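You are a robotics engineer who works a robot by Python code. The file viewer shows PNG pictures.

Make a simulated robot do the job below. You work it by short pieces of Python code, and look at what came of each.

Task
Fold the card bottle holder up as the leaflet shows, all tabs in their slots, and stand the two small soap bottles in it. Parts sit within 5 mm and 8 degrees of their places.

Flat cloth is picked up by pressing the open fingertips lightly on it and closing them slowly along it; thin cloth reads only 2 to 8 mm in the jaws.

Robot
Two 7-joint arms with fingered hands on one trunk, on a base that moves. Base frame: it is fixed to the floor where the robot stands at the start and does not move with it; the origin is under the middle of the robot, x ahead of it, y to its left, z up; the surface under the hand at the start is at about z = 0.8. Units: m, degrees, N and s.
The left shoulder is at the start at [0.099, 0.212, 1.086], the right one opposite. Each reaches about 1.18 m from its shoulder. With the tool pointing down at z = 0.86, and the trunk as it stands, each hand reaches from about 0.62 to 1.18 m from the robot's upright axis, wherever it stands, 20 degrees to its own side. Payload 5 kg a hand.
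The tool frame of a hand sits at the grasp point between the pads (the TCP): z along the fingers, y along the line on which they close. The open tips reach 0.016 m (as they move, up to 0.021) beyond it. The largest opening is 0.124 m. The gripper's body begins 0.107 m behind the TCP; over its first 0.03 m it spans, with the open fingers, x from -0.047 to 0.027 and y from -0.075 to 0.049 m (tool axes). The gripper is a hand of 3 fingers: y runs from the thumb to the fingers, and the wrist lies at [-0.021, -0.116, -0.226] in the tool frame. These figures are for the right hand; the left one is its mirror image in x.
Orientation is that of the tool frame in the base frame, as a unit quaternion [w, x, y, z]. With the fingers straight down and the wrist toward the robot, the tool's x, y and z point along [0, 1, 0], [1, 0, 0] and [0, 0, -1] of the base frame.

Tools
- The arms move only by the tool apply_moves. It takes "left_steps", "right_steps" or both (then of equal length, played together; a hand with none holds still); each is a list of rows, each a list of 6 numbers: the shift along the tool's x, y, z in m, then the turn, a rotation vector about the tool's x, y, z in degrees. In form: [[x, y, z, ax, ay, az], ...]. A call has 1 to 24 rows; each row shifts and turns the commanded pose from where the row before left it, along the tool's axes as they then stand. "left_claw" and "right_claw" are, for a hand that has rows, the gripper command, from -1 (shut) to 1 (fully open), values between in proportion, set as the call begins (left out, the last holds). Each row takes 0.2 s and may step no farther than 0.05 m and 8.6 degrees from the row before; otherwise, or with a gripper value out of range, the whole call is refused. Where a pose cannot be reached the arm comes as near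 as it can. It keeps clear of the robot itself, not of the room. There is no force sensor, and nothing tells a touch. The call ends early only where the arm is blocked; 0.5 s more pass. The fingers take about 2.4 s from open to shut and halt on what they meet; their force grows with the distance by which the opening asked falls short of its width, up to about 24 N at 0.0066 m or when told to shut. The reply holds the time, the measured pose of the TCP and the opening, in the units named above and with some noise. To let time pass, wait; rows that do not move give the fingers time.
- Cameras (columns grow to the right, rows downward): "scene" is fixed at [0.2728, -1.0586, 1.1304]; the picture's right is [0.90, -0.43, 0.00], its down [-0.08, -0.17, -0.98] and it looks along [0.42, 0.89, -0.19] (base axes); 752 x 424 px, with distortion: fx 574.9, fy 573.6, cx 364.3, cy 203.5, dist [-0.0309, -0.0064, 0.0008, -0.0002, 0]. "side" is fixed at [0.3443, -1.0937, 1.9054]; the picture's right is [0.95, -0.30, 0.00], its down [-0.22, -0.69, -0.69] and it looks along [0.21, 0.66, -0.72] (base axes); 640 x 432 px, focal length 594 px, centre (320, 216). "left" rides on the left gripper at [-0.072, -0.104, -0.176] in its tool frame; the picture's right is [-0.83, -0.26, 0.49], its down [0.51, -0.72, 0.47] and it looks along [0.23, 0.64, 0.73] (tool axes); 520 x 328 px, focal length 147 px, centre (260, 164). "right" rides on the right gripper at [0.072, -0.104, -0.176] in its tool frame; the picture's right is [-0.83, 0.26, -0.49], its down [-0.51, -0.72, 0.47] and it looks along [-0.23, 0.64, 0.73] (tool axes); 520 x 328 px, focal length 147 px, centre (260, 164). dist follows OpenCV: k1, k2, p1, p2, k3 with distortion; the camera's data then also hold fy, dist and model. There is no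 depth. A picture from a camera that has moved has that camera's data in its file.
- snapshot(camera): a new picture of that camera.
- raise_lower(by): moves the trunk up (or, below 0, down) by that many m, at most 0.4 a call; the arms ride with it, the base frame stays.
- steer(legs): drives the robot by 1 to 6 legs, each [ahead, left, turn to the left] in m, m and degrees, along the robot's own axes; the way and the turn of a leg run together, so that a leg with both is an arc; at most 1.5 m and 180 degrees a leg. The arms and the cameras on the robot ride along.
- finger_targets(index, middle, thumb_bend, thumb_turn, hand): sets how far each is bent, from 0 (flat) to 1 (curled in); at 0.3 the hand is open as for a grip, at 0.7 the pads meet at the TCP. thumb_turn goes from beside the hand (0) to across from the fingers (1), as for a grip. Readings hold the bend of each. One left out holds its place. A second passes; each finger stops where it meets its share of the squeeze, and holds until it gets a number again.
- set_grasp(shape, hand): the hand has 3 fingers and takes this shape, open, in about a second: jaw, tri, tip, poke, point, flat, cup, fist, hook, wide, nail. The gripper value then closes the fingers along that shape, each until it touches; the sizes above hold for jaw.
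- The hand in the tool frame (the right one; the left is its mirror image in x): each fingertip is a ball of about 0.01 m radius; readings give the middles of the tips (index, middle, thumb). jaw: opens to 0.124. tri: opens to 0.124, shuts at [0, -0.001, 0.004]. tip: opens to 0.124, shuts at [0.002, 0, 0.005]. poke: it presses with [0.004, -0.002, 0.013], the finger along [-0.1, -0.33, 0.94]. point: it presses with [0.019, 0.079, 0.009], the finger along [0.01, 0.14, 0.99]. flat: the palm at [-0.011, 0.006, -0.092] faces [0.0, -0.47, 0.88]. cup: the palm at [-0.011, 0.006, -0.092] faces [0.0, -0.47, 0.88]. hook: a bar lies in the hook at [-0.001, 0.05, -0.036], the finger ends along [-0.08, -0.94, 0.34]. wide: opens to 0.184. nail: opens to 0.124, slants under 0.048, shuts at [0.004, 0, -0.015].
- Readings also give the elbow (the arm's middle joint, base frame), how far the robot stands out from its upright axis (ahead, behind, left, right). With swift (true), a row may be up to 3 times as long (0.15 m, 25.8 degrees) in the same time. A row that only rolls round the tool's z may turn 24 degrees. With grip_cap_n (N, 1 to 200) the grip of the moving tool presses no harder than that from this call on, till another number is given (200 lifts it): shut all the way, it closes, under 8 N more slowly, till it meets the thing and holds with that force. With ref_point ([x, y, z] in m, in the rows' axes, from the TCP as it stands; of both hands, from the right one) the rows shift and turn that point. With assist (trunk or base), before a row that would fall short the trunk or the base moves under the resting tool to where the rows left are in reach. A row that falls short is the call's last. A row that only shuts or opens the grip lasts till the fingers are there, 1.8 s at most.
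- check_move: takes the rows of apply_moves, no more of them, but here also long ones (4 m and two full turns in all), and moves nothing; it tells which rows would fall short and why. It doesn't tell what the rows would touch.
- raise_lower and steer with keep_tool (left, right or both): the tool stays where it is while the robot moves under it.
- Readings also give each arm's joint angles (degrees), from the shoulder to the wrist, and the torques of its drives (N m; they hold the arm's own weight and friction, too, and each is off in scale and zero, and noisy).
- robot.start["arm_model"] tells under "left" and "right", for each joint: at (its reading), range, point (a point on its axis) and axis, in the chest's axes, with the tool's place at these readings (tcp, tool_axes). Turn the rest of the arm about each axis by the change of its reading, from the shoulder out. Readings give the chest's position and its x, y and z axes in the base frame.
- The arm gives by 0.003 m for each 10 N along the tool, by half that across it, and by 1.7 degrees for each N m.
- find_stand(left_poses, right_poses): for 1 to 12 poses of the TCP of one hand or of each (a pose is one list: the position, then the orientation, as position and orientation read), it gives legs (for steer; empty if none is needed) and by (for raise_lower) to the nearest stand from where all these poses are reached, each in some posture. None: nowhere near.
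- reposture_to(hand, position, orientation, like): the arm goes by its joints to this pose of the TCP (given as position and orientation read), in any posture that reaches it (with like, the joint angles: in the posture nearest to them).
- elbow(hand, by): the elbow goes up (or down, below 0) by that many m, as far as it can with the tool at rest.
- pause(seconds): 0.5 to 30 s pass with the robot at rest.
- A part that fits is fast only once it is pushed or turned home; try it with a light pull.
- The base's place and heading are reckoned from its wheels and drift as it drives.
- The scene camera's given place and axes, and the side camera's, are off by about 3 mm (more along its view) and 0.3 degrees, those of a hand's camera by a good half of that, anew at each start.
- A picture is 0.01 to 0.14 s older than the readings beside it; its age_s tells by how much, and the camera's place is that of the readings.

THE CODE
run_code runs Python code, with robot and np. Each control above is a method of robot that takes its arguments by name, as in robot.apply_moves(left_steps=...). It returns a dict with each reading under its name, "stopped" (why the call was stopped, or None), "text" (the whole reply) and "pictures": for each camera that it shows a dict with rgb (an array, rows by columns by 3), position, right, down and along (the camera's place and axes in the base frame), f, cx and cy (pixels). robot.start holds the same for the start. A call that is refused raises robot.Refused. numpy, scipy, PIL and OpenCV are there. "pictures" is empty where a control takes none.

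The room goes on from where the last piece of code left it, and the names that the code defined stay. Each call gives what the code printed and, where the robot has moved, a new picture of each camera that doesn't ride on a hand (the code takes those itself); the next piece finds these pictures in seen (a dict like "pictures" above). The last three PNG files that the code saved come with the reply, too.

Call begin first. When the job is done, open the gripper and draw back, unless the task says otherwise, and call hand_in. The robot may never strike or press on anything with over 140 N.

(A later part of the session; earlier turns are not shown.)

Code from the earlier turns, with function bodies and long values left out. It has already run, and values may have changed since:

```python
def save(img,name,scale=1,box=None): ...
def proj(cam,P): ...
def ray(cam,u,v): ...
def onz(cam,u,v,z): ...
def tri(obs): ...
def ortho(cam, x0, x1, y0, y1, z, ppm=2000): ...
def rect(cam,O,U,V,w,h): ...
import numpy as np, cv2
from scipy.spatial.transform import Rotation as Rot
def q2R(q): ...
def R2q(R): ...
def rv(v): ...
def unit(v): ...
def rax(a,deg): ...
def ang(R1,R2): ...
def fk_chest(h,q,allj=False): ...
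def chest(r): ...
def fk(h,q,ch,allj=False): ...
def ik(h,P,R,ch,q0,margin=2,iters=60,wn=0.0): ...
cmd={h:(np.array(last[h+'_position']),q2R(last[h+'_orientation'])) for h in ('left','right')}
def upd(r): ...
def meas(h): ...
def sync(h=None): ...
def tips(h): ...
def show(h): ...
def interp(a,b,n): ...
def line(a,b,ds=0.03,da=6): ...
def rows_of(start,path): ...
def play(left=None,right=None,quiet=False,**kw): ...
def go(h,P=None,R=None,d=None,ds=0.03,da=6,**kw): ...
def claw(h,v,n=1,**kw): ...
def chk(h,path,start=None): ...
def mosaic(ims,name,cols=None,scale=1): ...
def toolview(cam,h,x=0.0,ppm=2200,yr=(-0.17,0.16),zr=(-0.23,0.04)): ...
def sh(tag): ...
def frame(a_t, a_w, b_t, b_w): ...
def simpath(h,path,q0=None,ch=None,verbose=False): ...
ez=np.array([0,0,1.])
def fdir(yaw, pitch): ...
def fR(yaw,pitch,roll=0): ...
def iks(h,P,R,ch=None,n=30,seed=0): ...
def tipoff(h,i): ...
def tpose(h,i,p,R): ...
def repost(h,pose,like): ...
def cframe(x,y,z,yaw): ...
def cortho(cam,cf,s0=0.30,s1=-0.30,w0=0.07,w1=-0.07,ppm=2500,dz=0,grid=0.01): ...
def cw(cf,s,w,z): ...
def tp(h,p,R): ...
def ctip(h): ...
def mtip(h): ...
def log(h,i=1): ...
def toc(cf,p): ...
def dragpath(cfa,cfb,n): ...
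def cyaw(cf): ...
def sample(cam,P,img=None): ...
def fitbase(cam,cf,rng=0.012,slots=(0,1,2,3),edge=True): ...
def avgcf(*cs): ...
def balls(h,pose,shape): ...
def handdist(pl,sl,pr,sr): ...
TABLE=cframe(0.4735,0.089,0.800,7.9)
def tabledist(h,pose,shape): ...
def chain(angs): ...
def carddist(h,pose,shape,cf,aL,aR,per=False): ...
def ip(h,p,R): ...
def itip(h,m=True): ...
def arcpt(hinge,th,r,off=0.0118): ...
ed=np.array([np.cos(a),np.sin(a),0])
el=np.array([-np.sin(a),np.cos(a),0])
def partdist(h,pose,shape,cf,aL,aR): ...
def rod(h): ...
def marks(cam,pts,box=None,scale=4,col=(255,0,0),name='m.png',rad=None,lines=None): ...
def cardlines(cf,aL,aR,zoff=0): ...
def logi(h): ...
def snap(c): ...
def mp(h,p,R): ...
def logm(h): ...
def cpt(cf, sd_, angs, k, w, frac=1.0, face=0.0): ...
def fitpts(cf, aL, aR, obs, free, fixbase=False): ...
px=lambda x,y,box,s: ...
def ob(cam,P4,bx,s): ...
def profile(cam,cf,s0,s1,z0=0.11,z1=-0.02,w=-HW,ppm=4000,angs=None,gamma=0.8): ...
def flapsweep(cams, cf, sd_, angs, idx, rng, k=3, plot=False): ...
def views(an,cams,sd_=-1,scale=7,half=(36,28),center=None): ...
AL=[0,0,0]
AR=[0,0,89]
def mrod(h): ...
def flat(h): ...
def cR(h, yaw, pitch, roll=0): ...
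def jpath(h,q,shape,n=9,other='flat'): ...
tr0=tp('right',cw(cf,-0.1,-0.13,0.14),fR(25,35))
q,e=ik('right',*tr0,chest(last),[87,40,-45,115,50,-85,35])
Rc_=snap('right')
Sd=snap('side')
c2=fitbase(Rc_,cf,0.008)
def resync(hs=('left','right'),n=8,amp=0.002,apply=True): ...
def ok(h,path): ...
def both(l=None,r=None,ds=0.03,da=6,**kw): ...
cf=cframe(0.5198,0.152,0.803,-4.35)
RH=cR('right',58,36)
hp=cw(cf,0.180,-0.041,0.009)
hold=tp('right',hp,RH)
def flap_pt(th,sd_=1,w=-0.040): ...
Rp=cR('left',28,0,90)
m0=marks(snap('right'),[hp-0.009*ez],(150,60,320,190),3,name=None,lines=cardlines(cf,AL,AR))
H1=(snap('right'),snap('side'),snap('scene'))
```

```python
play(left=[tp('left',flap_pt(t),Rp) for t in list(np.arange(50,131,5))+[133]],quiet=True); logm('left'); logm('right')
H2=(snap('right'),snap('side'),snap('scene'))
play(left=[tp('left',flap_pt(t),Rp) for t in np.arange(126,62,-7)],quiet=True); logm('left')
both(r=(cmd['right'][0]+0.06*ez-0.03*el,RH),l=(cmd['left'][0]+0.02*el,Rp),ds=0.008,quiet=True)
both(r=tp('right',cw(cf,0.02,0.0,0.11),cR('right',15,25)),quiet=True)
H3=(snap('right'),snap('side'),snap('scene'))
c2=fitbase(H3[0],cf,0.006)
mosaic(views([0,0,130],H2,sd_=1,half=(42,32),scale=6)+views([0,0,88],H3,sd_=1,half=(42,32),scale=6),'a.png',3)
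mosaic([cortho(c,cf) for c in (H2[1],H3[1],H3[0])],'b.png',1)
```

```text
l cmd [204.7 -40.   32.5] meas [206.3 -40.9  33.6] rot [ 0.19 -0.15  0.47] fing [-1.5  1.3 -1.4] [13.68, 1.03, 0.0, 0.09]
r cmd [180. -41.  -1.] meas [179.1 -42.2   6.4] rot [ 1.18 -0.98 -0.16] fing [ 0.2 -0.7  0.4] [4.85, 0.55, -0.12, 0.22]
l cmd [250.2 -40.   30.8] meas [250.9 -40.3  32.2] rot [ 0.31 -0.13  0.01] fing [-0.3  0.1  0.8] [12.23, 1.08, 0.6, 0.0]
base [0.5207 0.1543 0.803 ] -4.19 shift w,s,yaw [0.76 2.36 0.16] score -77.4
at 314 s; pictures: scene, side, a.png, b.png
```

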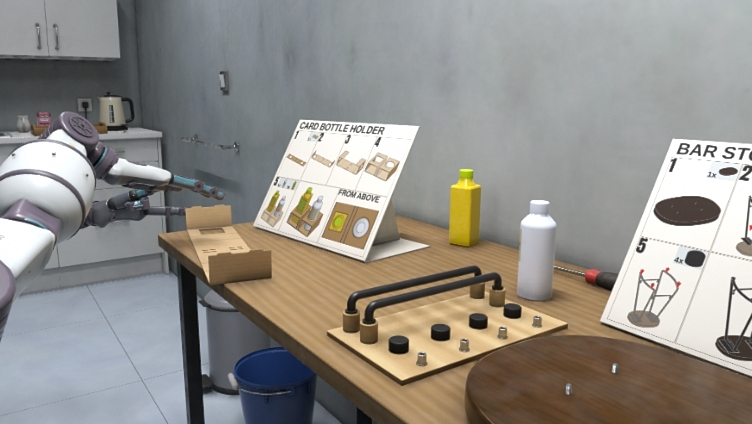

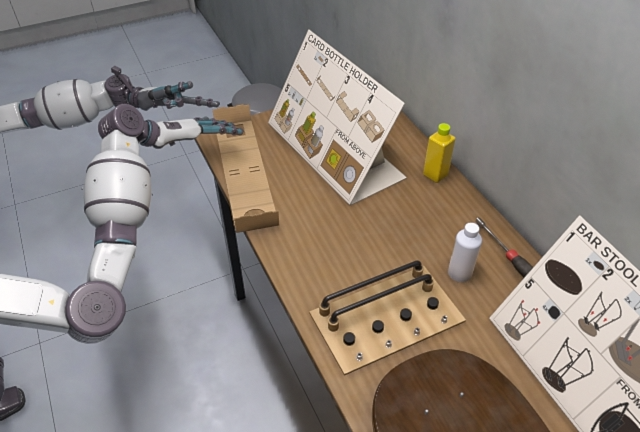

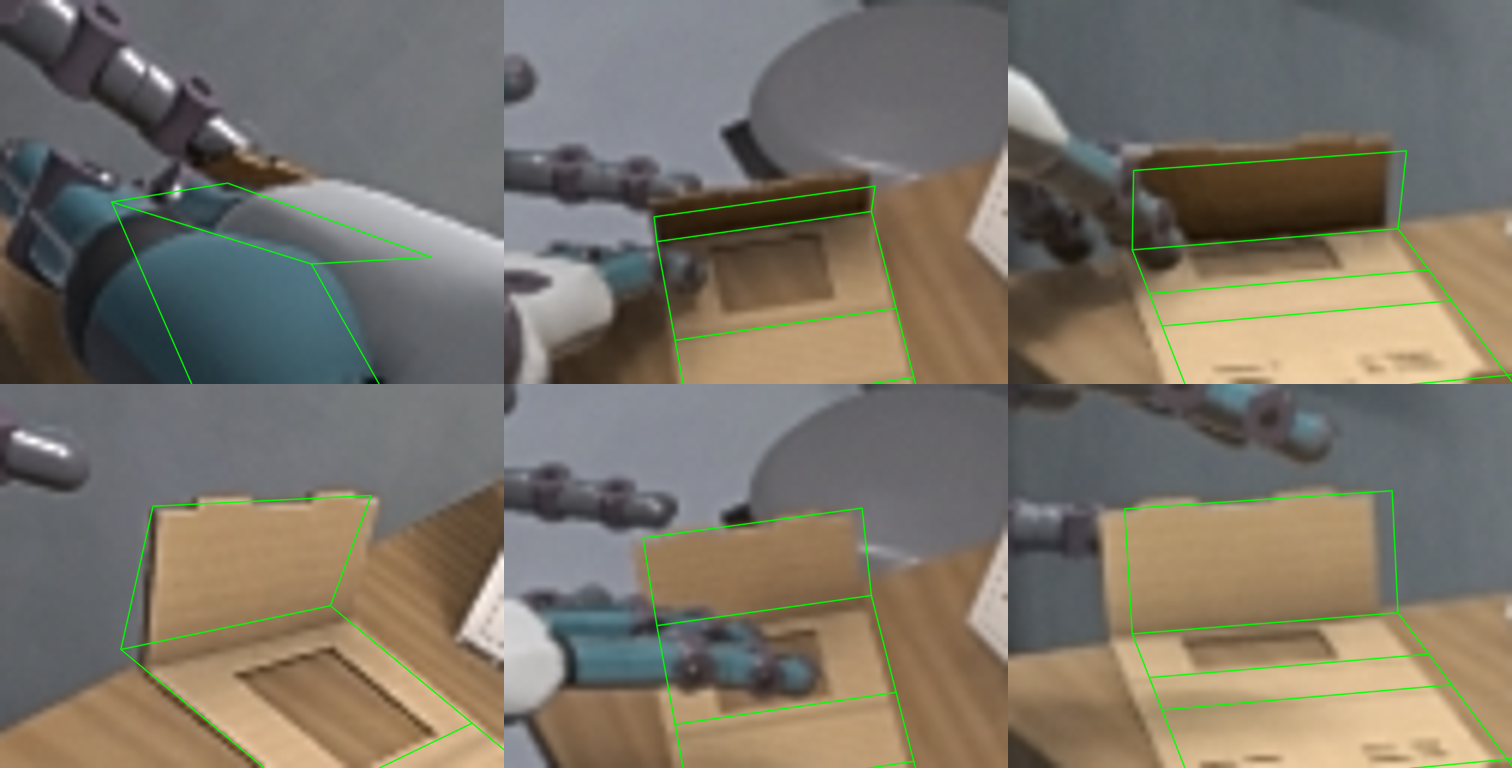

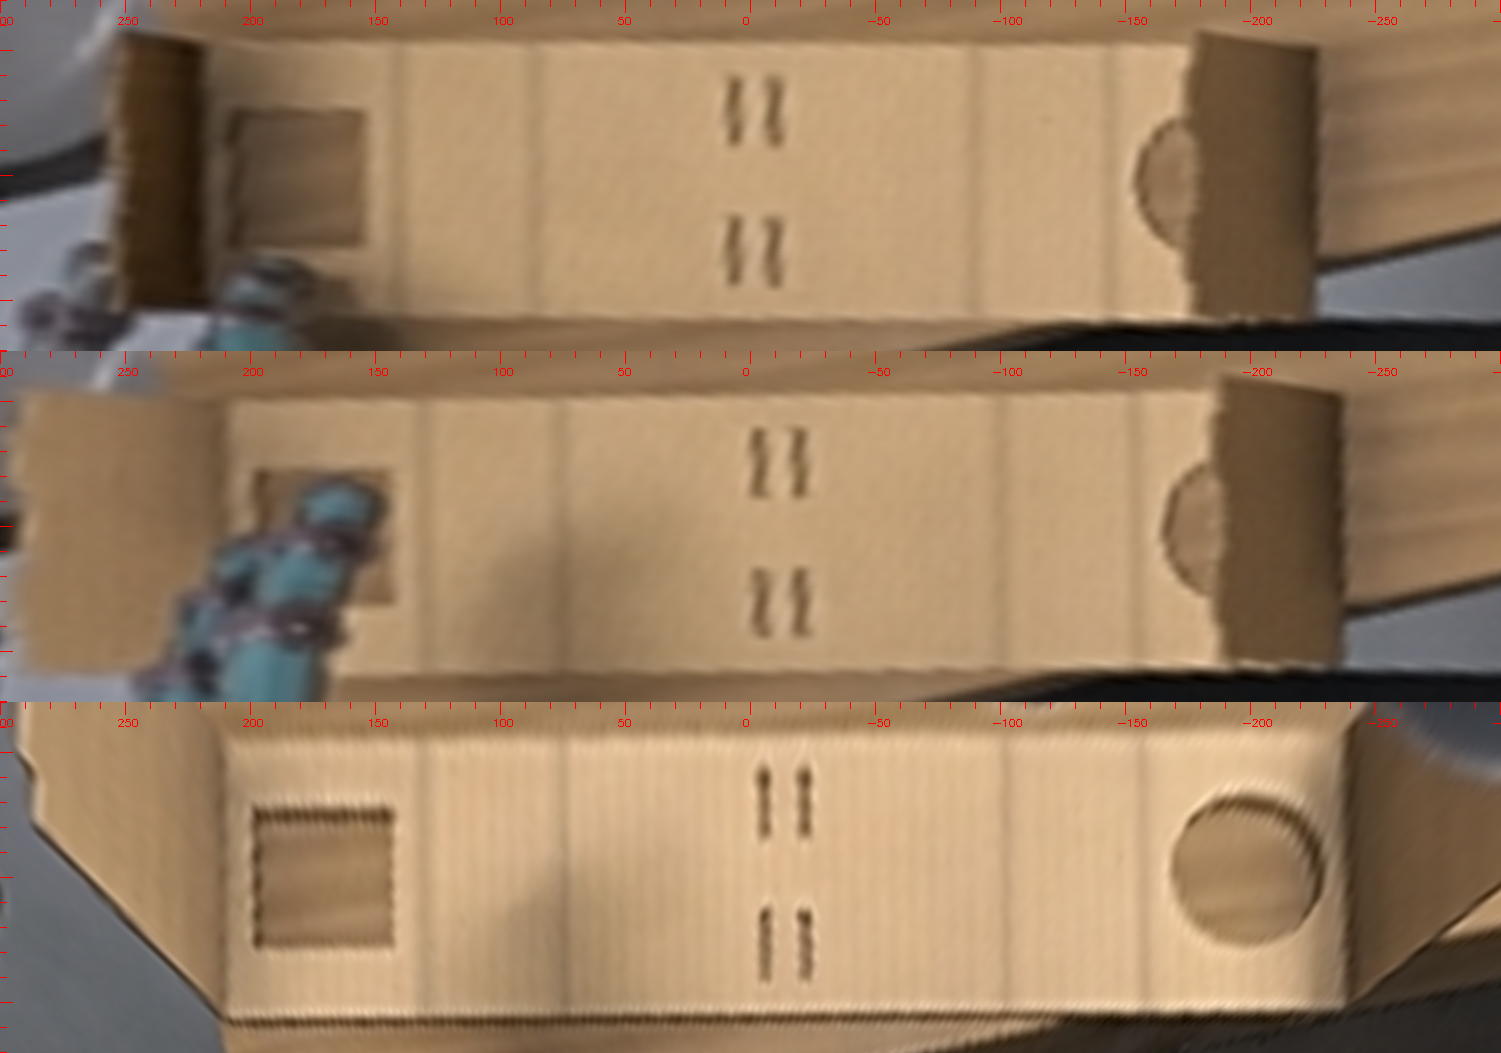

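```python
cg=cframe(*cw(cf,-0.0127,-0.001,0),-4.0)
c2=fitbase(H3[0],cg,0.003); c3=fitbase(H3[1],cg,0.003,edge=False)
cf=avgcf(c2,c3)
print(flapsweep(H3,cf,1,[0,0,0],2,np.arange(65,100,1.)),flapsweep(H3,cf,-1,[0,0,0],2,np.arange(70,105,1.)))
mosaic([profile(H3[0],c2,0.26,0.17,0.07,-0.015,ppm=6000,angs={1:[0,0,80]}),profile(H3[0],c2,-0.17,-0.26,0.07,-0.015,ppm=6000,angs={-1:[0,0,89]})],'a.png')
```

```text
base [0.5196 0.138  0.803 ] -4.31 shift w,s,yaw [ 1.9  -1.31 -0.31] score -131.6
base [0.5161 0.1407 0.803 ] -3.74 shift w,s,yaw [-1.77  1.12  0.26] score -72.0
[75.0, 65.0, 77.0] [83.0, 87.0, 98.0]
at 314 s; pictures: a.png
```

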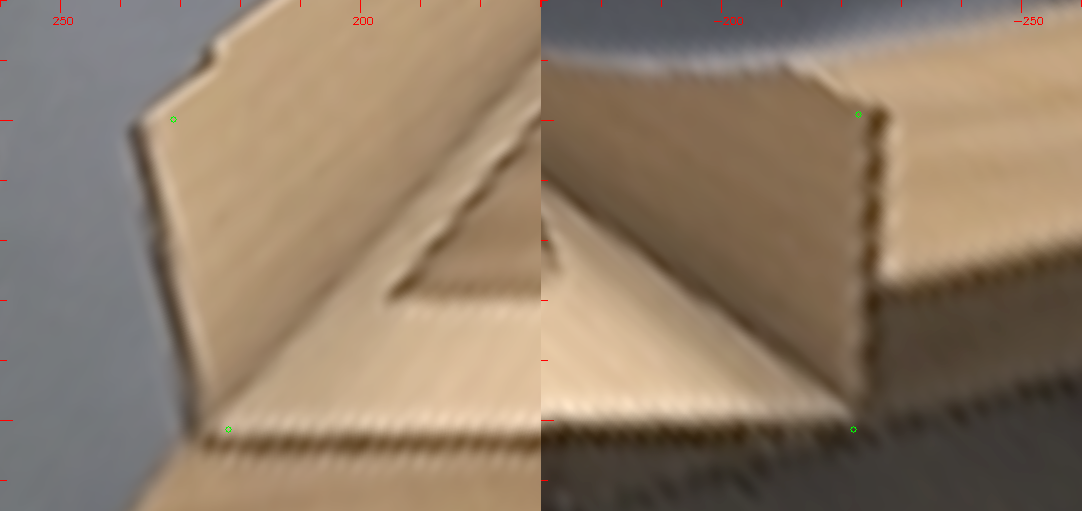

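```python
cf=cframe(*cw(cf,0.0005,0,0),-4.0)
Rp=cR('left',30,0,90); RH=cR('right',60,36)
hp=cw(cf,0.168,-0.041,0.009); hold=tp('right',hp,RH)
p=tp('left',flap_pt(140),Rp); print(handdist(p,'mrodx',hold,'flat'),handdist(p,'mrod',hold,'flat'))
both(r=tp('right',hp+0.08*ez,RH),l=tp('left',flap_pt(62),Rp),quiet=True)
both(r=tp('right',hp+0.012*ez,RH),ds=0.015,quiet=True)
both(r=tp('right',hp-0.010*ez,RH),ds=0.005,quiet=True); logm('right')
play(left=[tp('left',flap_pt(t),Rp) for t in list(np.arange(70,141,5))],quiet=True); logm('left'); logm('right')
H2=(snap('right'),snap('side'),snap('scene'))
play(left=[tp('left',flap_pt(t),Rp) for t in np.arange(133,68,-7)],quiet=True)
both(r=(cmd['right'][0]+0.025*ez,RH),l=(cmd['left'][0]+0.02*el,Rp),ds=0.006,quiet=True)
both(r=(cmd['right'][0]+0.04*ez-0.03*el,RH),quiet=True)
both(r=tp('right',cw(cf,0.02,0.0,0.11),cR('right',15,25)),quiet=True)
H3=(snap('right'),snap('side'),snap('scene'))
c2=fitbase(H3[0],cf,0.006); c3=fitbase(H3[1],cf,0.004,edge=False)
mosaic([profile(H3[0],c2,0.26,0.17,0.07,-0.015,ppm=6000,angs={1:[0,0,90]})]+views([0,0,130],H2[1:],sd_=1,half=(42,42),scale=6),'a.png')
```

```text
(35.3, 'i1', 'th2') (18.0, 'middle', 'middle')
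r cmd [168. -41.  -1.] meas [166.1 -43.9   4.2] rot [ 1.17 -0.45  0.15] fing [ 0.   2.9 -4.1] [4.96, 0.15, 0.41, 0.22]
l cmd [201.  -40.   29.8] meas [203.4 -41.4  31.8] rot [-0.07 -0.35  0.57] fing [-1.   2.2 -1.2] [13.75, 0.91, -0.06, 0.15]
r cmd [168. -41.  -1.] meas [167.1 -42.4   7.3] rot [ 1.46 -0.74 -0.11] fing [ 0.4 -0.6 -0.5] [3.16, 0.57, -1.0, 0.09]
base [0.5189 0.1355 0.803 ] -3.62 shift w,s,yaw [ 1.26 -4.2   0.38] score -133.9
base [0.5147 0.1381 0.803 ] -4.18 shift w,s,yaw [-3.12 -1.94 -0.18] score -71.7
at 332 s; pictures: scene, side, a.png
```

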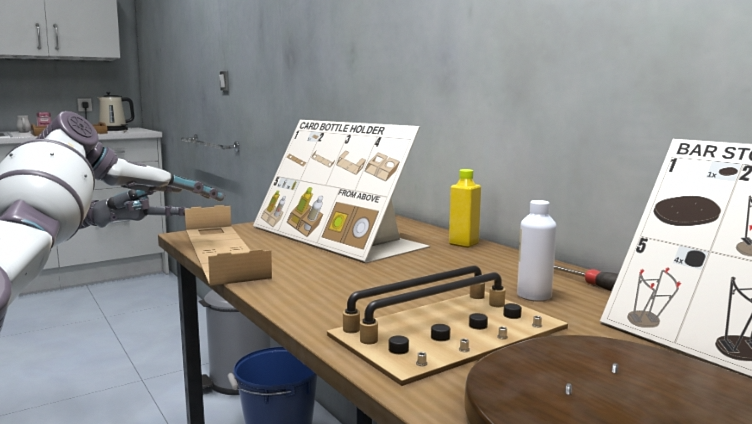

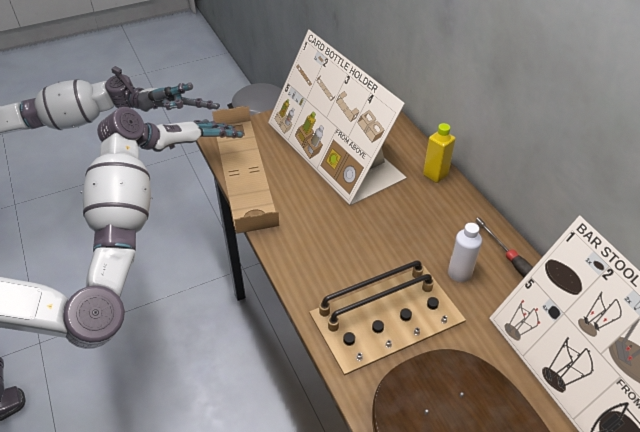

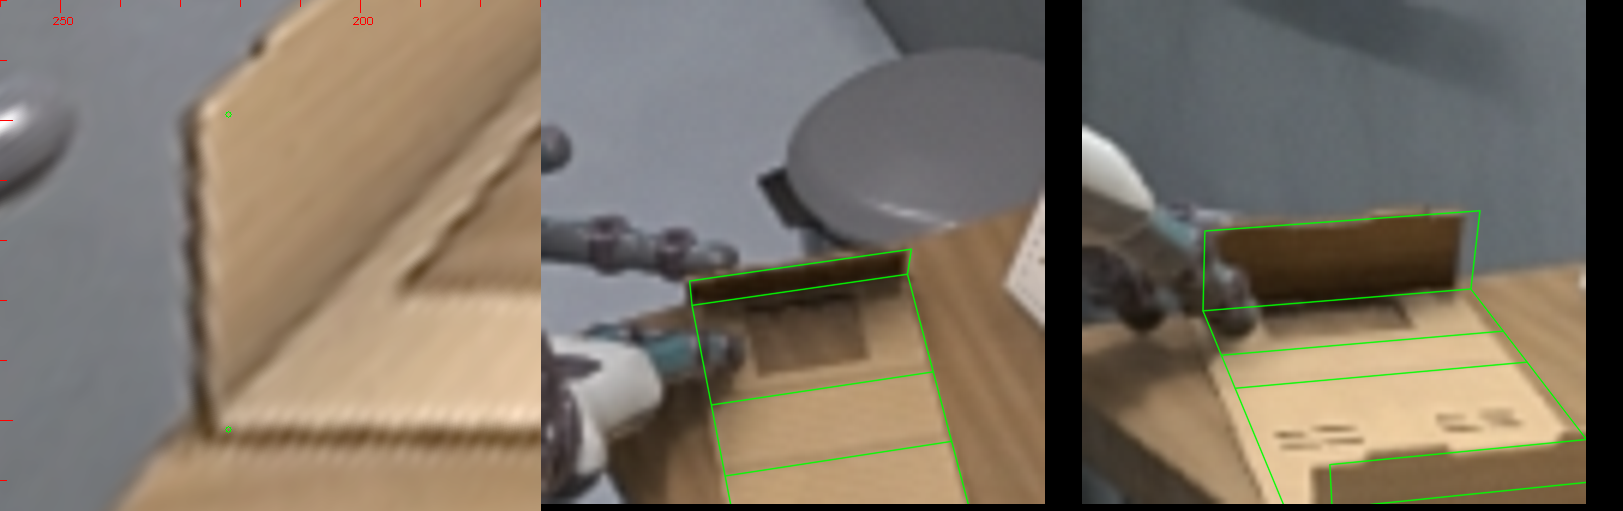

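```python
AL=[0,0,87];AR=[0,0,88]
cf=cframe(0.5162,0.1372,0.803,-4.0)
both(l=tp('left',cw(cf,0.40,-0.10,0.03),cR('left',45,0,90)))
Rq=cR('right',72,36,8)
both(r=tp('right',cw(cf,0.185,0.0,0.10),Rq))
both(r=tp('right',cw(cf,0.195,0.0,0.016),Rq),ds=0.012,quiet=True)
both(r=tp('right',cw(cf,0.211+0.047,0.0,0.016),Rq),ds=0.005,quiet=True)
both(r=tp('right',cw(cf,0.225,0.0,0.03),Rq),ds=0.01,quiet=True)
both(r=tp('right',cw(cf,0.18,0.0,0.11),Rq),quiet=True)
both(r=tp('right',cw(cf,0.06,0.0,0.11),cR('right',15,25)),quiet=True)
cg=cframe(*cw(cf,0.047,0,0),-4.0)
H3=(snap('right'),snap('side'),snap('scene'))
c2=fitbase(H3[0],cg,0.006); c3=fitbase(H3[1],cg,0.006,edge=False)
mosaic([cortho(c,c3,w0=0.07,w1=-0.16) for c in H3[:2]],'a.png',1)
```

```text
left P [0.3065 0.5413 0.8477] err mm [-4.2  0.8 -0.5] rot [-0.2 -0.2  0.2] w 0.0727 q [74.0, 47.6, -20.9, 55.3, 140.2, -82.0, -0.1]
right P [0.4532 0.2124 0.8729] err mm [-0.8 -1.8  0.1] rot [0.1 0.5 0.2] w 0.1192 q [105.7, 15.0, -52.6, 70.5, 73.3, -72.6, -10.2]
base [0.5196 0.1821 0.803 ] -3.24 shift w,s,yaw [ 0.24 -1.95  0.76] score -125.0
base [0.5175 0.1851 0.803 ] -3.84 shift w,s,yaw [-2.07  0.92  0.16] score -70.7
at 346 s; pictures: scene, side, a.png
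```

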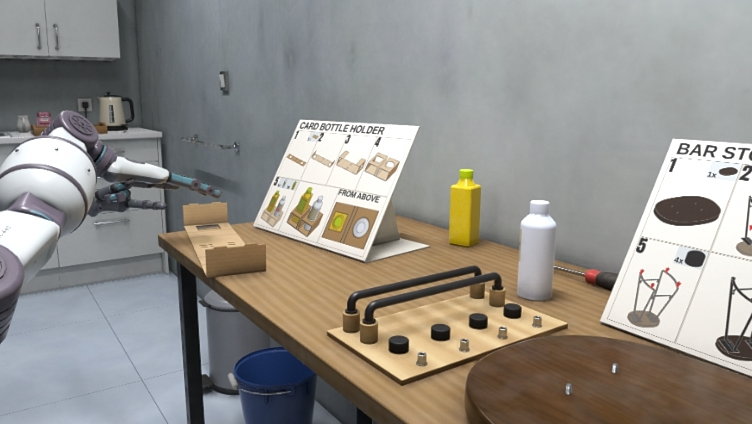

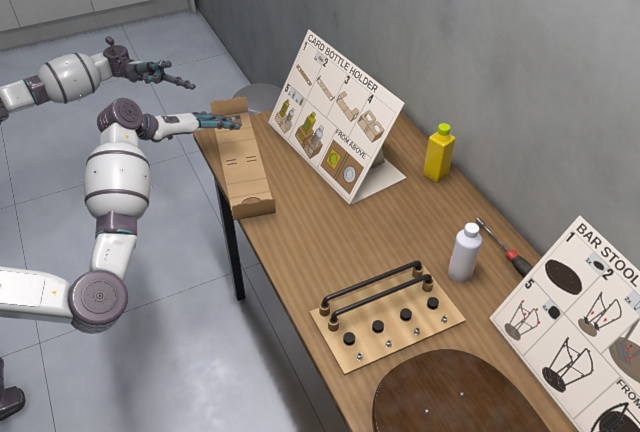

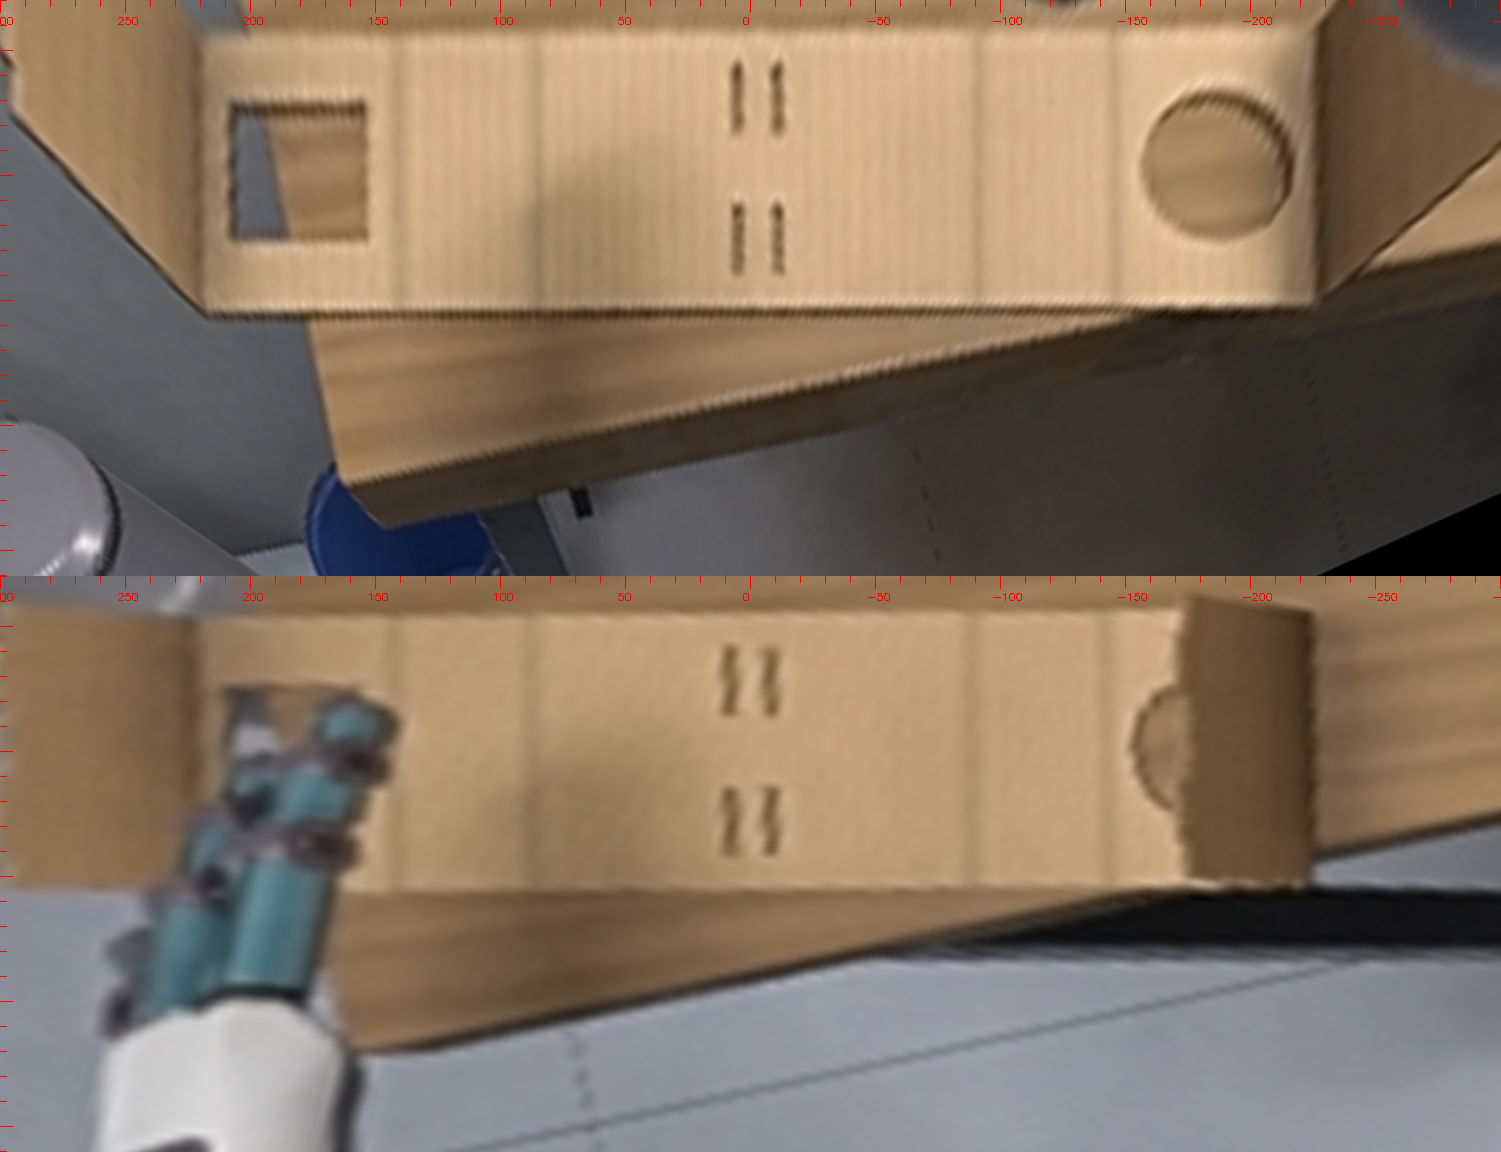

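```python
cf=cframe(0.5183,0.1841,0.803,-3.75)
def top_pt(th,sd_=1,w=-0.040):
    r=0.069-0.00008*max(th,0); o=arcpt(chain([0,0,0])[1],th,r,0.0105)
    return cw(cf,sd_*o[0],w,o[1])
hp=cw(cf,0.106,-0.040,0.009)
for yp,yh,ph,rh in ((40,45,20,12),(50,45,20,12),(50,50,18,15)):
    Rp=cR('left',yp,0,90); RH=cR('right',yh,ph,rh); hold=tp('right',hp,RH)
    print(yp,yh,partdist('right',hold,'flat',cf,[0,135,87],AR), carddist('right',hold,'flat',cf,[0,135,87],AR))
    for th in (-10,60,110,125,137):
        p=tp('left',top_pt(th),Rp)
        print('  ',th,handdist(p,'mrodx',hold,'flat'),handdist(p,'mrod',hold,'flat'),carddist('left',p,'mrodx',cf,[0,max(th,0),87],AR)[0],carddist('left',p,'mrod',cf,[0,max(th,0),87],AR)[:2], tabledist('left',p,'mrodx') if th>50 else '')
    print(np.round(simpath('left',[tp('left',top_pt(t),Rp) for t in (-10,60,137)]),1),np.round(simpath('right',line(cmd['right'],hold))[-1],1))
```

```text
40 45 [('middle', (-1.5, 1.5)), ('index', (4.8, 8.4)), ('th2', (67.6, 29.7)), ('palmA', (56.7, 39.4))] [(-1.5, 'L1', 'middle'), (4.8, 'L2', 'index'), (6.2, 'L0', 'middle')]
   -10 (99.0, 'i1', 'th2') (79.6, 'middle', 'index') (38.4, 'L3', 'th2') [(10.3, 'L2', 'middle'), (10.5, 'L3', 'middle')] 
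   60 (77.3, 'i1', 'th2') (55.3, 'middle', 'index') (62.4, 'L2', 'th2') [(-1.5, 'L2', 'middle'), (7.4, 'L3', 'middle')] (27.9, 'palmA')
   110 (40.2, 'i1', 'th2') (29.1, 'middle', 'index') (73.1, 'L2', 'th2') [(-1.5, 'L2', 'middle'), (10.9, 'L3', 'middle')] (37.9, 'palmA')
   125 (26.9, 'i1', 'th2') (18.5, 'middle', 'index') (77.8, 'L2', 'th2') [(-1.5, 'L2', 'middle'), (11.9, 'L3', 'middle')] (32.3, 'palmA')
   137 (15.9, 'i1', 'th2') (9.2, 'middle', 'index') (78.5, 'L2', 'i1') [(-1.5, 'L2', 'middle'), (12.8, 'L3', 'middle')] (25.6, 'palmA')
[[ 67.6  40.9 -23.8  70.3 135.5 -60.4   1.5   0. ]
 [ 69.2  44.  -24.7  79.3 134.2 -54.9   9.7   0.1]
 [ 67.9  42.3 -27.8  86.7 130.8 -46.9  12.9   0. ]] [ 88.9  23.6 -61.4  98.   31.5 -52.5  43.6   0. ]
50 45 [('middle', (-1.5, 1.5)), ('index', (4.8, 8.4)), ('th2', (67.6, 29.7)), ('palmA', (56.7, 39.4))] [(-1.5, 'L1', 'middle'), (4.8, 'L2', 'index'), (6.2, 'L0', 'middle')]
   -10 (113.9, 'th2', 'index') (79.6, 'middle', 'index') (36.6, 'L3', 'th2') [(10.3, 'L2', 'middle'), (10.5, 'L3', 'middle')] 
   60 (92.6, 'i1', 'th2') (55.3, 'middle', 'index') (63.7, 'L2', 'th2') [(-1.5, 'L2', 'middle'), (7.4, 'L3', 'middle')] (25.7, 'wrist')
   110 (51.9, 'i1', 'th2') (30.4, 'middle', 'index') (76.1, 'L2', 'th2') [(-1.5, 'L2', 'middle'), (10.9, 'L3', 'middle')] (37.4, 'palmA')
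   125 (37.2, 'i1', 'th2') (20.5, 'middle', 'index') (80.5, 'L2', 'i1') [(-1.5, 'L2', 'middle'), (11.9, 'L3', 'middle')] (31.7, 'palmA')
   137 (25.2, 'i1', 'th2') (11.1, 'middle', 'index') (78.6, 'L1', 'palmA') [(-1.5, 'L2', 'middle'), (12.8, 'L3', 'middle')] (24.7, 'palmA')
[[ 75.9  38.2 -26.3  56.6 135.6 -77.1  -1.7   0. ]
 [ 76.1  41.  -26.   67.2 135.5 -71.4   6.4   0.2]
 [ 73.2  39.5 -27.6  76.2 133.3 -63.1   9.2   0.1]] [ 88.9  23.6 -61.4  98.   31.5 -52.5  43.6   0. ]
50 50 [('middle', (-1.5, 1.5)), ('index', (5.6, 9.6)), ('th2', (67.2, 31.2)), ('palmA', (52.4, 33.3))] [(-1.5, 'L1', 'middle'), (5.3, 'L0', 'middle'), (5.6, 'L2', 'index')]
   -10 (116.1, 'th2', 'index') (82.5, 'middle', 'index') (36.6, 'L3', 'th2') [(10.3, 'L2', 'middle'), (10.5, 'L3', 'middle')] 
   60 (99.9, 'i1', 'th2') (57.3, 'middle', 'index') (63.7, 'L2', 'th2') [(-1.5, 'L2', 'middle'), (7.4, 'L3', 'middle')] (25.7, 'wrist')
   110 (57.5, 'i1', 'th2') (30.8, 'middle', 'index') (76.1, 'L2', 'th2') [(-1.5, 'L2', 'middle'), (10.9, 'L3', 'middle')] (37.4, 'palmA')
   125 (42.5, 'i1', 'th2') (20.7, 'middle', 'index') (80.5, 'L2', 'i1') [(-1.5, 'L2', 'middle'), (11.9, 'L3', 'middle')] (31.7, 'palmA')
   137 (30.2, 'i1', 'th2') (11.3, 'middle', 'index') (78.6, 'L1', 'palmA') [(-1.5, 'L2', 'middle'), (12.8, 'L3', 'middle')] (24.7, 'palmA')
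[[ 75.9  38.2 -26.3  56.6 135.6 -77.1  -1.7   0. ]
 [ 76.1  41.  -26.   67.2 135.5 -71.4   6.4   0.2]
 [ 73.2  39.5 -27.6  76.2 133.3 -63.1   9.2   0.1]] [ 88.5  25.2 -61.   96.5  38.1 -45.9  38.3   0. ]
at 346 s; pictures: none, as the robot has not moved
```

```python
Rp=cR('left',45,0,90); RH=cR('right',48,19,13)
both(l=tp('left',top_pt(-12)+0.05*cf[1][:,1]-0.03*cf[1][:,0],Rp),r=tp('right',hp+0.06*ez,RH))
resync(n=6)
both(l=tp('left',top_pt(-12),Rp),r=tp('right',hp+0.012*ez,RH),ds=0.01,quiet=True); logm('left')
both(r=tp('right',hp-0.011*ez,RH),ds=0.005,quiet=True); logm('right')
play(left=[tp('left',top_pt(t),Rp) for t in np.arange(-7,49,5)],quiet=True); logm('left'); logm('right')
H1=(snap('right'),snap('side'),snap('scene'))
mosaic(views([0,46,87],H1,sd_=1,half=(50,42),scale=5,center=cw(cf,0.15,0,0.03)),'a.png',3)
```

```text
left P [0.3308 0.4415 0.7912] err mm [-0.8 -0.1 -0.9] rot [-0.3 -0.1 -0.1] w 0.0727 q [70.0, 42.4, -22.7, 61.5, 137.9, -73.4, -2.0]
right P [0.377  0.2368 0.811 ] err mm [-1.3 -4.4  2.5] rot [0.3 0.3 0.1] w 0.1192 q [91.3, 24.6, -58.0, 99.8, 38.9, -54.3, 38.9]
left mean [-0.23  0.47 -0.   -0.27 -0.18 -0.07] sd [1.08 0.35 0.92 0.04 0.05 0.13]
right mean [-1.01 -3.03  0.83  0.17  0.33  0.11] sd [0.54 0.75 0.36 0.05 0.11 0.18]
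l cmd [206.8 -40.  -26.1] meas [207.8 -39.9 -25.4] rot [ 0.35  0.11 -0.04] fing [ 0.  -0.5  0.5] [13.01, 1.79, 0.23, -0.05]
r cmd [106. -40.  -2.] meas [105.  -40.7   3.2] rot [ 0.64 -1.19 -0.03] fing [ 1.4  2.3 -2.9] [5.85, 0.24, 0.35, 0.17]
l cmd [192.9 -40.   39.9] meas [195.  -40.   38.3] rot [0.46 0.45 0.19] fing [2.4 0.4 0.1] [12.97, 2.21, 0.34, 0.02]
r cmd [106. -40.  -2.] meas [106.2 -40.9   7.5] rot [ 0.76 -1.84 -0.2 ] fing [ 0.3 -0.1 -1.2] [5.46, 0.76, -0.89, 0.28]
at 358 s; pictures: scene, side, a.png
```

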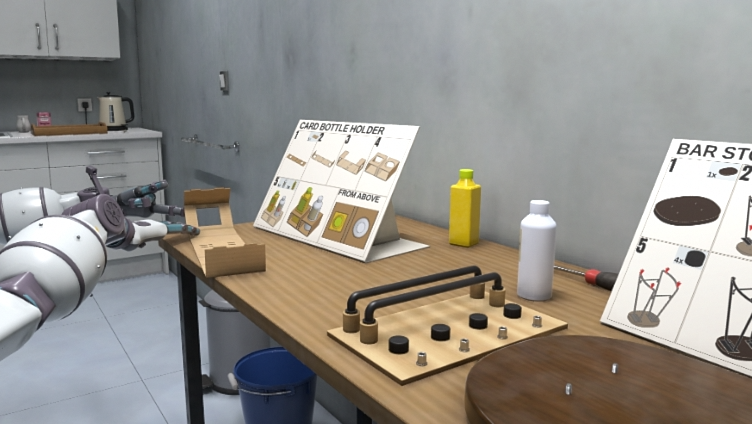

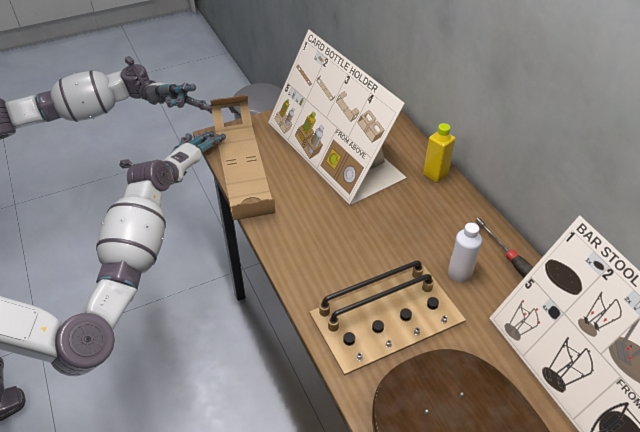

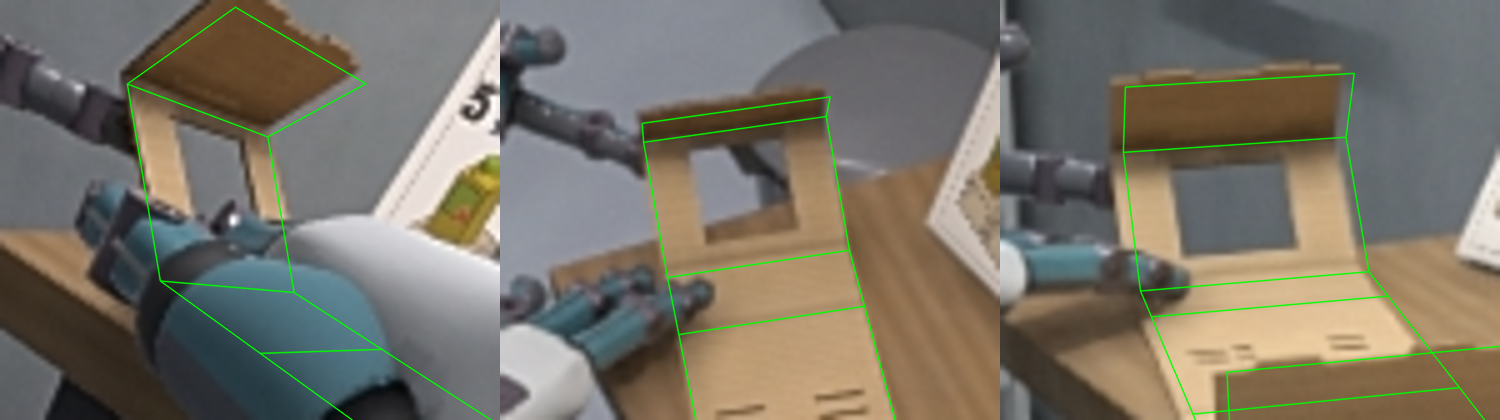

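```python
play(left=[tp('left',top_pt(t),Rp) for t in list(np.arange(52,138,5))],quiet=True); logm('left'); logm('right')
H2=(snap('right'),snap('side'),snap('scene'))
play(left=[tp('left',top_pt(t),Rp) for t in np.arange(131,68,-6)],quiet=True)
both(r=(cmd['right'][0]+0.02*ez,RH),l=(cmd['left'][0]+0.02*el,Rp),ds=0.006,quiet=True)
both(r=(cmd['right'][0]+0.01*ez-0.05*cf[1][:,0]-0.05*cf[1][:,1],RH),quiet=True)
both(r=(cmd['right'][0]+0.08*ez-0.05*cf[1][:,1],RH),quiet=True)
both(r=tp('right',cw(cf,-0.04,0.02,0.12),cR('right',0,22)),quiet=True)
H3=(snap('right'),snap('side'),snap('scene'))
c2=fitbase(H3[0],cf,0.006); c3=fitbase(H3[1],cf,0.004,edge=False)
mosaic([profile(H3[0],c2,0.18,0.06,0.10,-0.015,ppm=5000,angs={1:[0,90,87]})]+views([0,133,87],H2[1:],sd_=1,half=(42,47),scale=6,center=cw(cf,0.11,0,0.03)),'a.png')
```

```text
l cmd [106.2 -40.   45.8] meas [107.6 -39.9  47. ] rot [ 0.4  -0.18  0.36] fing [-0.9  0.3 -1.1] [14.03, 1.38, 0.39, -0.04]
r cmd [106. -40.  -2.] meas [105.6 -41.2   7.5] rot [ 0.91 -1.78 -0.18] fing [ 1.  -0.7 -0.2] [4.3, 0.69, -0.87, 0.29]
base [0.5163 0.1805 0.803 ] -2.46 shift w,s,yaw [-1.71 -3.76  1.29] score -116.5
base [0.5132 0.1829 0.803 ] -2.63 shift w,s,yaw [-5.02 -1.52  1.12] score -60.1
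at 372 s; pictures: scene, side, a.png
```

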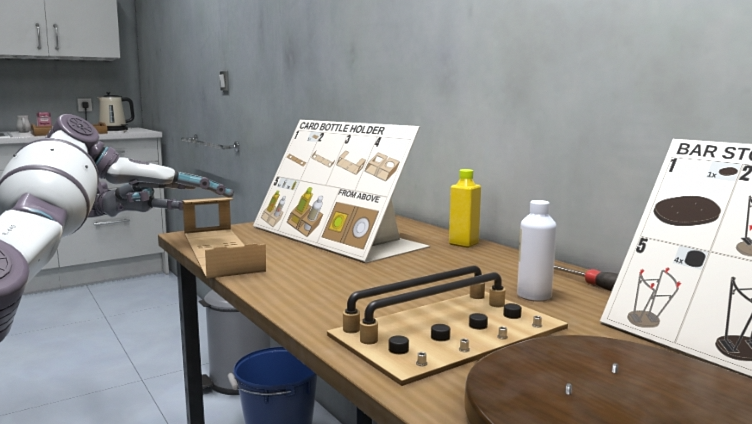

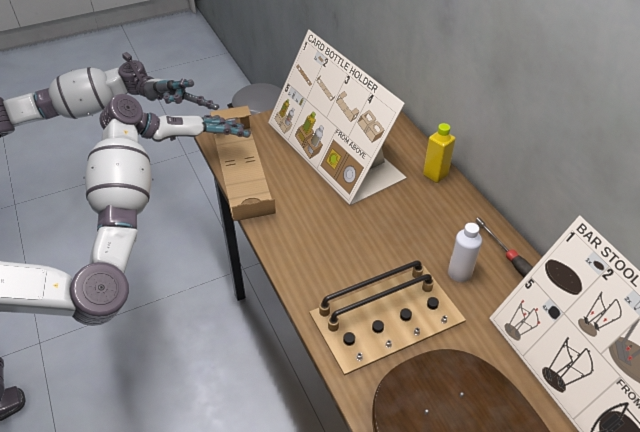

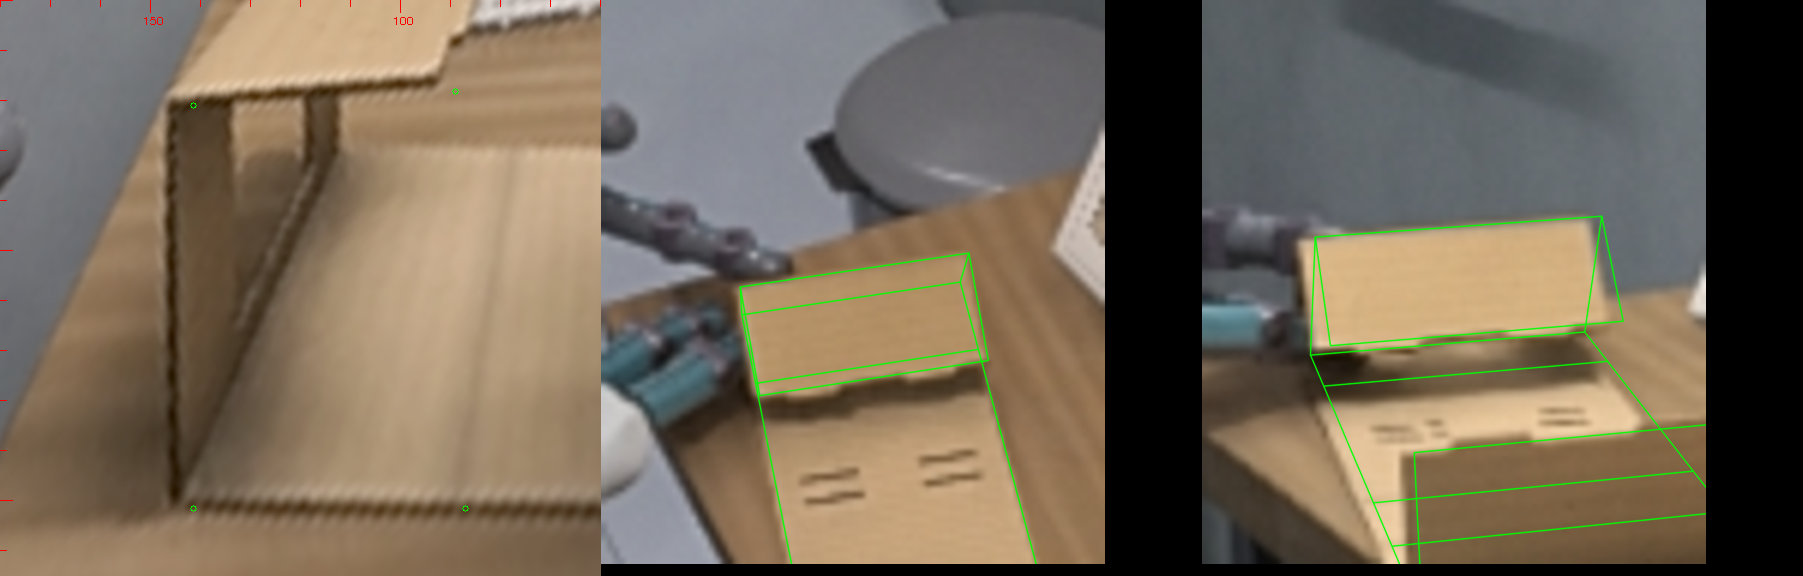

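```python
AL=[1,88.5,86.5]
cf=cframe(0.5143,0.1820,0.803,-2.55)
both(l=tp('left',cw(cf,0.30,-0.16,0.10),cR('left',30,10,50)))
Rq=cR('right',15,50)
both(r=tp('right',cw(cf,-0.178,0.0,0.09),Rq))
resync(('right',),n=6)
both(r=tp('right',cw(cf,-0.1815,-0.005,0.0065),Rq),ds=0.008,quiet=True); logm('right')
both(r=tp('right',cw(cf,-0.1815,-0.023-0.019,0.0065),Rq),ds=0.004,quiet=True); logm('right')
both(r=(cmd['right'][0]+0.008*ed,Rq),quiet=True)
both(r=(cmd['right'][0]+0.09*ez,Rq),ds=0.012,quiet=True)
flat('left')
both(r=tp('right',cw(cf,-0.2,0.0,0.13),cR('right',0,30)),quiet=True)
cg=cframe(*cw(cf,0,-0.007,0),-6)
H3=(snap('right'),snap('side'),snap('scene'))
c2=fitbase(H3[0],cg,0.006); c3=fitbase(H3[1],cg,0.006,edge=False)
mosaic([cortho(c,c3,w0=0.07,w1=-0.16) for c in H3[:2]],'a.png',1)
```

```text
left P [0.2425 0.4651 0.8643] err mm [ 1.3  0.3 -0.1] rot [ 0.4  0.2 -0.1] w 0.0727 q [51.3, 68.1, -13.4, 100.0, 123.7, -43.4, -5.8]
right P [ 0.3689 -0.009   0.8938] err mm [-3.6  0.8  1.2] rot [-0.2  0.2  0. ] w 0.1192 q [98.7, 32.4, -45.8, 102.8, 50.1, -102.9, 42.8]
right mean [-2.64  1.77  0.47 -0.25  0.29 -0.17] sd [0.73 1.45 0.33 0.04 0.04 0.13]
r cmd [-181.5   -5.     6.5] meas [-182.9   -1.8    6.7] rot [-0.04 -0.4   0.03] fing [ 1.  -0.7 -0.2] [5.01, -0.61, 0.94, 0.22]
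r cmd [-181.5  -42.     6.5] meas [-180.1  -39.3    5.9] rot [ 0.05 -0.47  0.02] fing [ 0.4 -0.9 -1.6] [5.33, -0.42, 0.7, 0.18]
base [0.5129 0.1821 0.803 ] -6.6 shift w,s,yaw [ 5.61  0.41 -0.6 ] score -144.0
base [0.5098 0.1821 0.803 ] -4.88 shift w,s,yaw [2.53 0.07 1.12] score -30.9
at 390 s; pictures: scene, side, a.png
```

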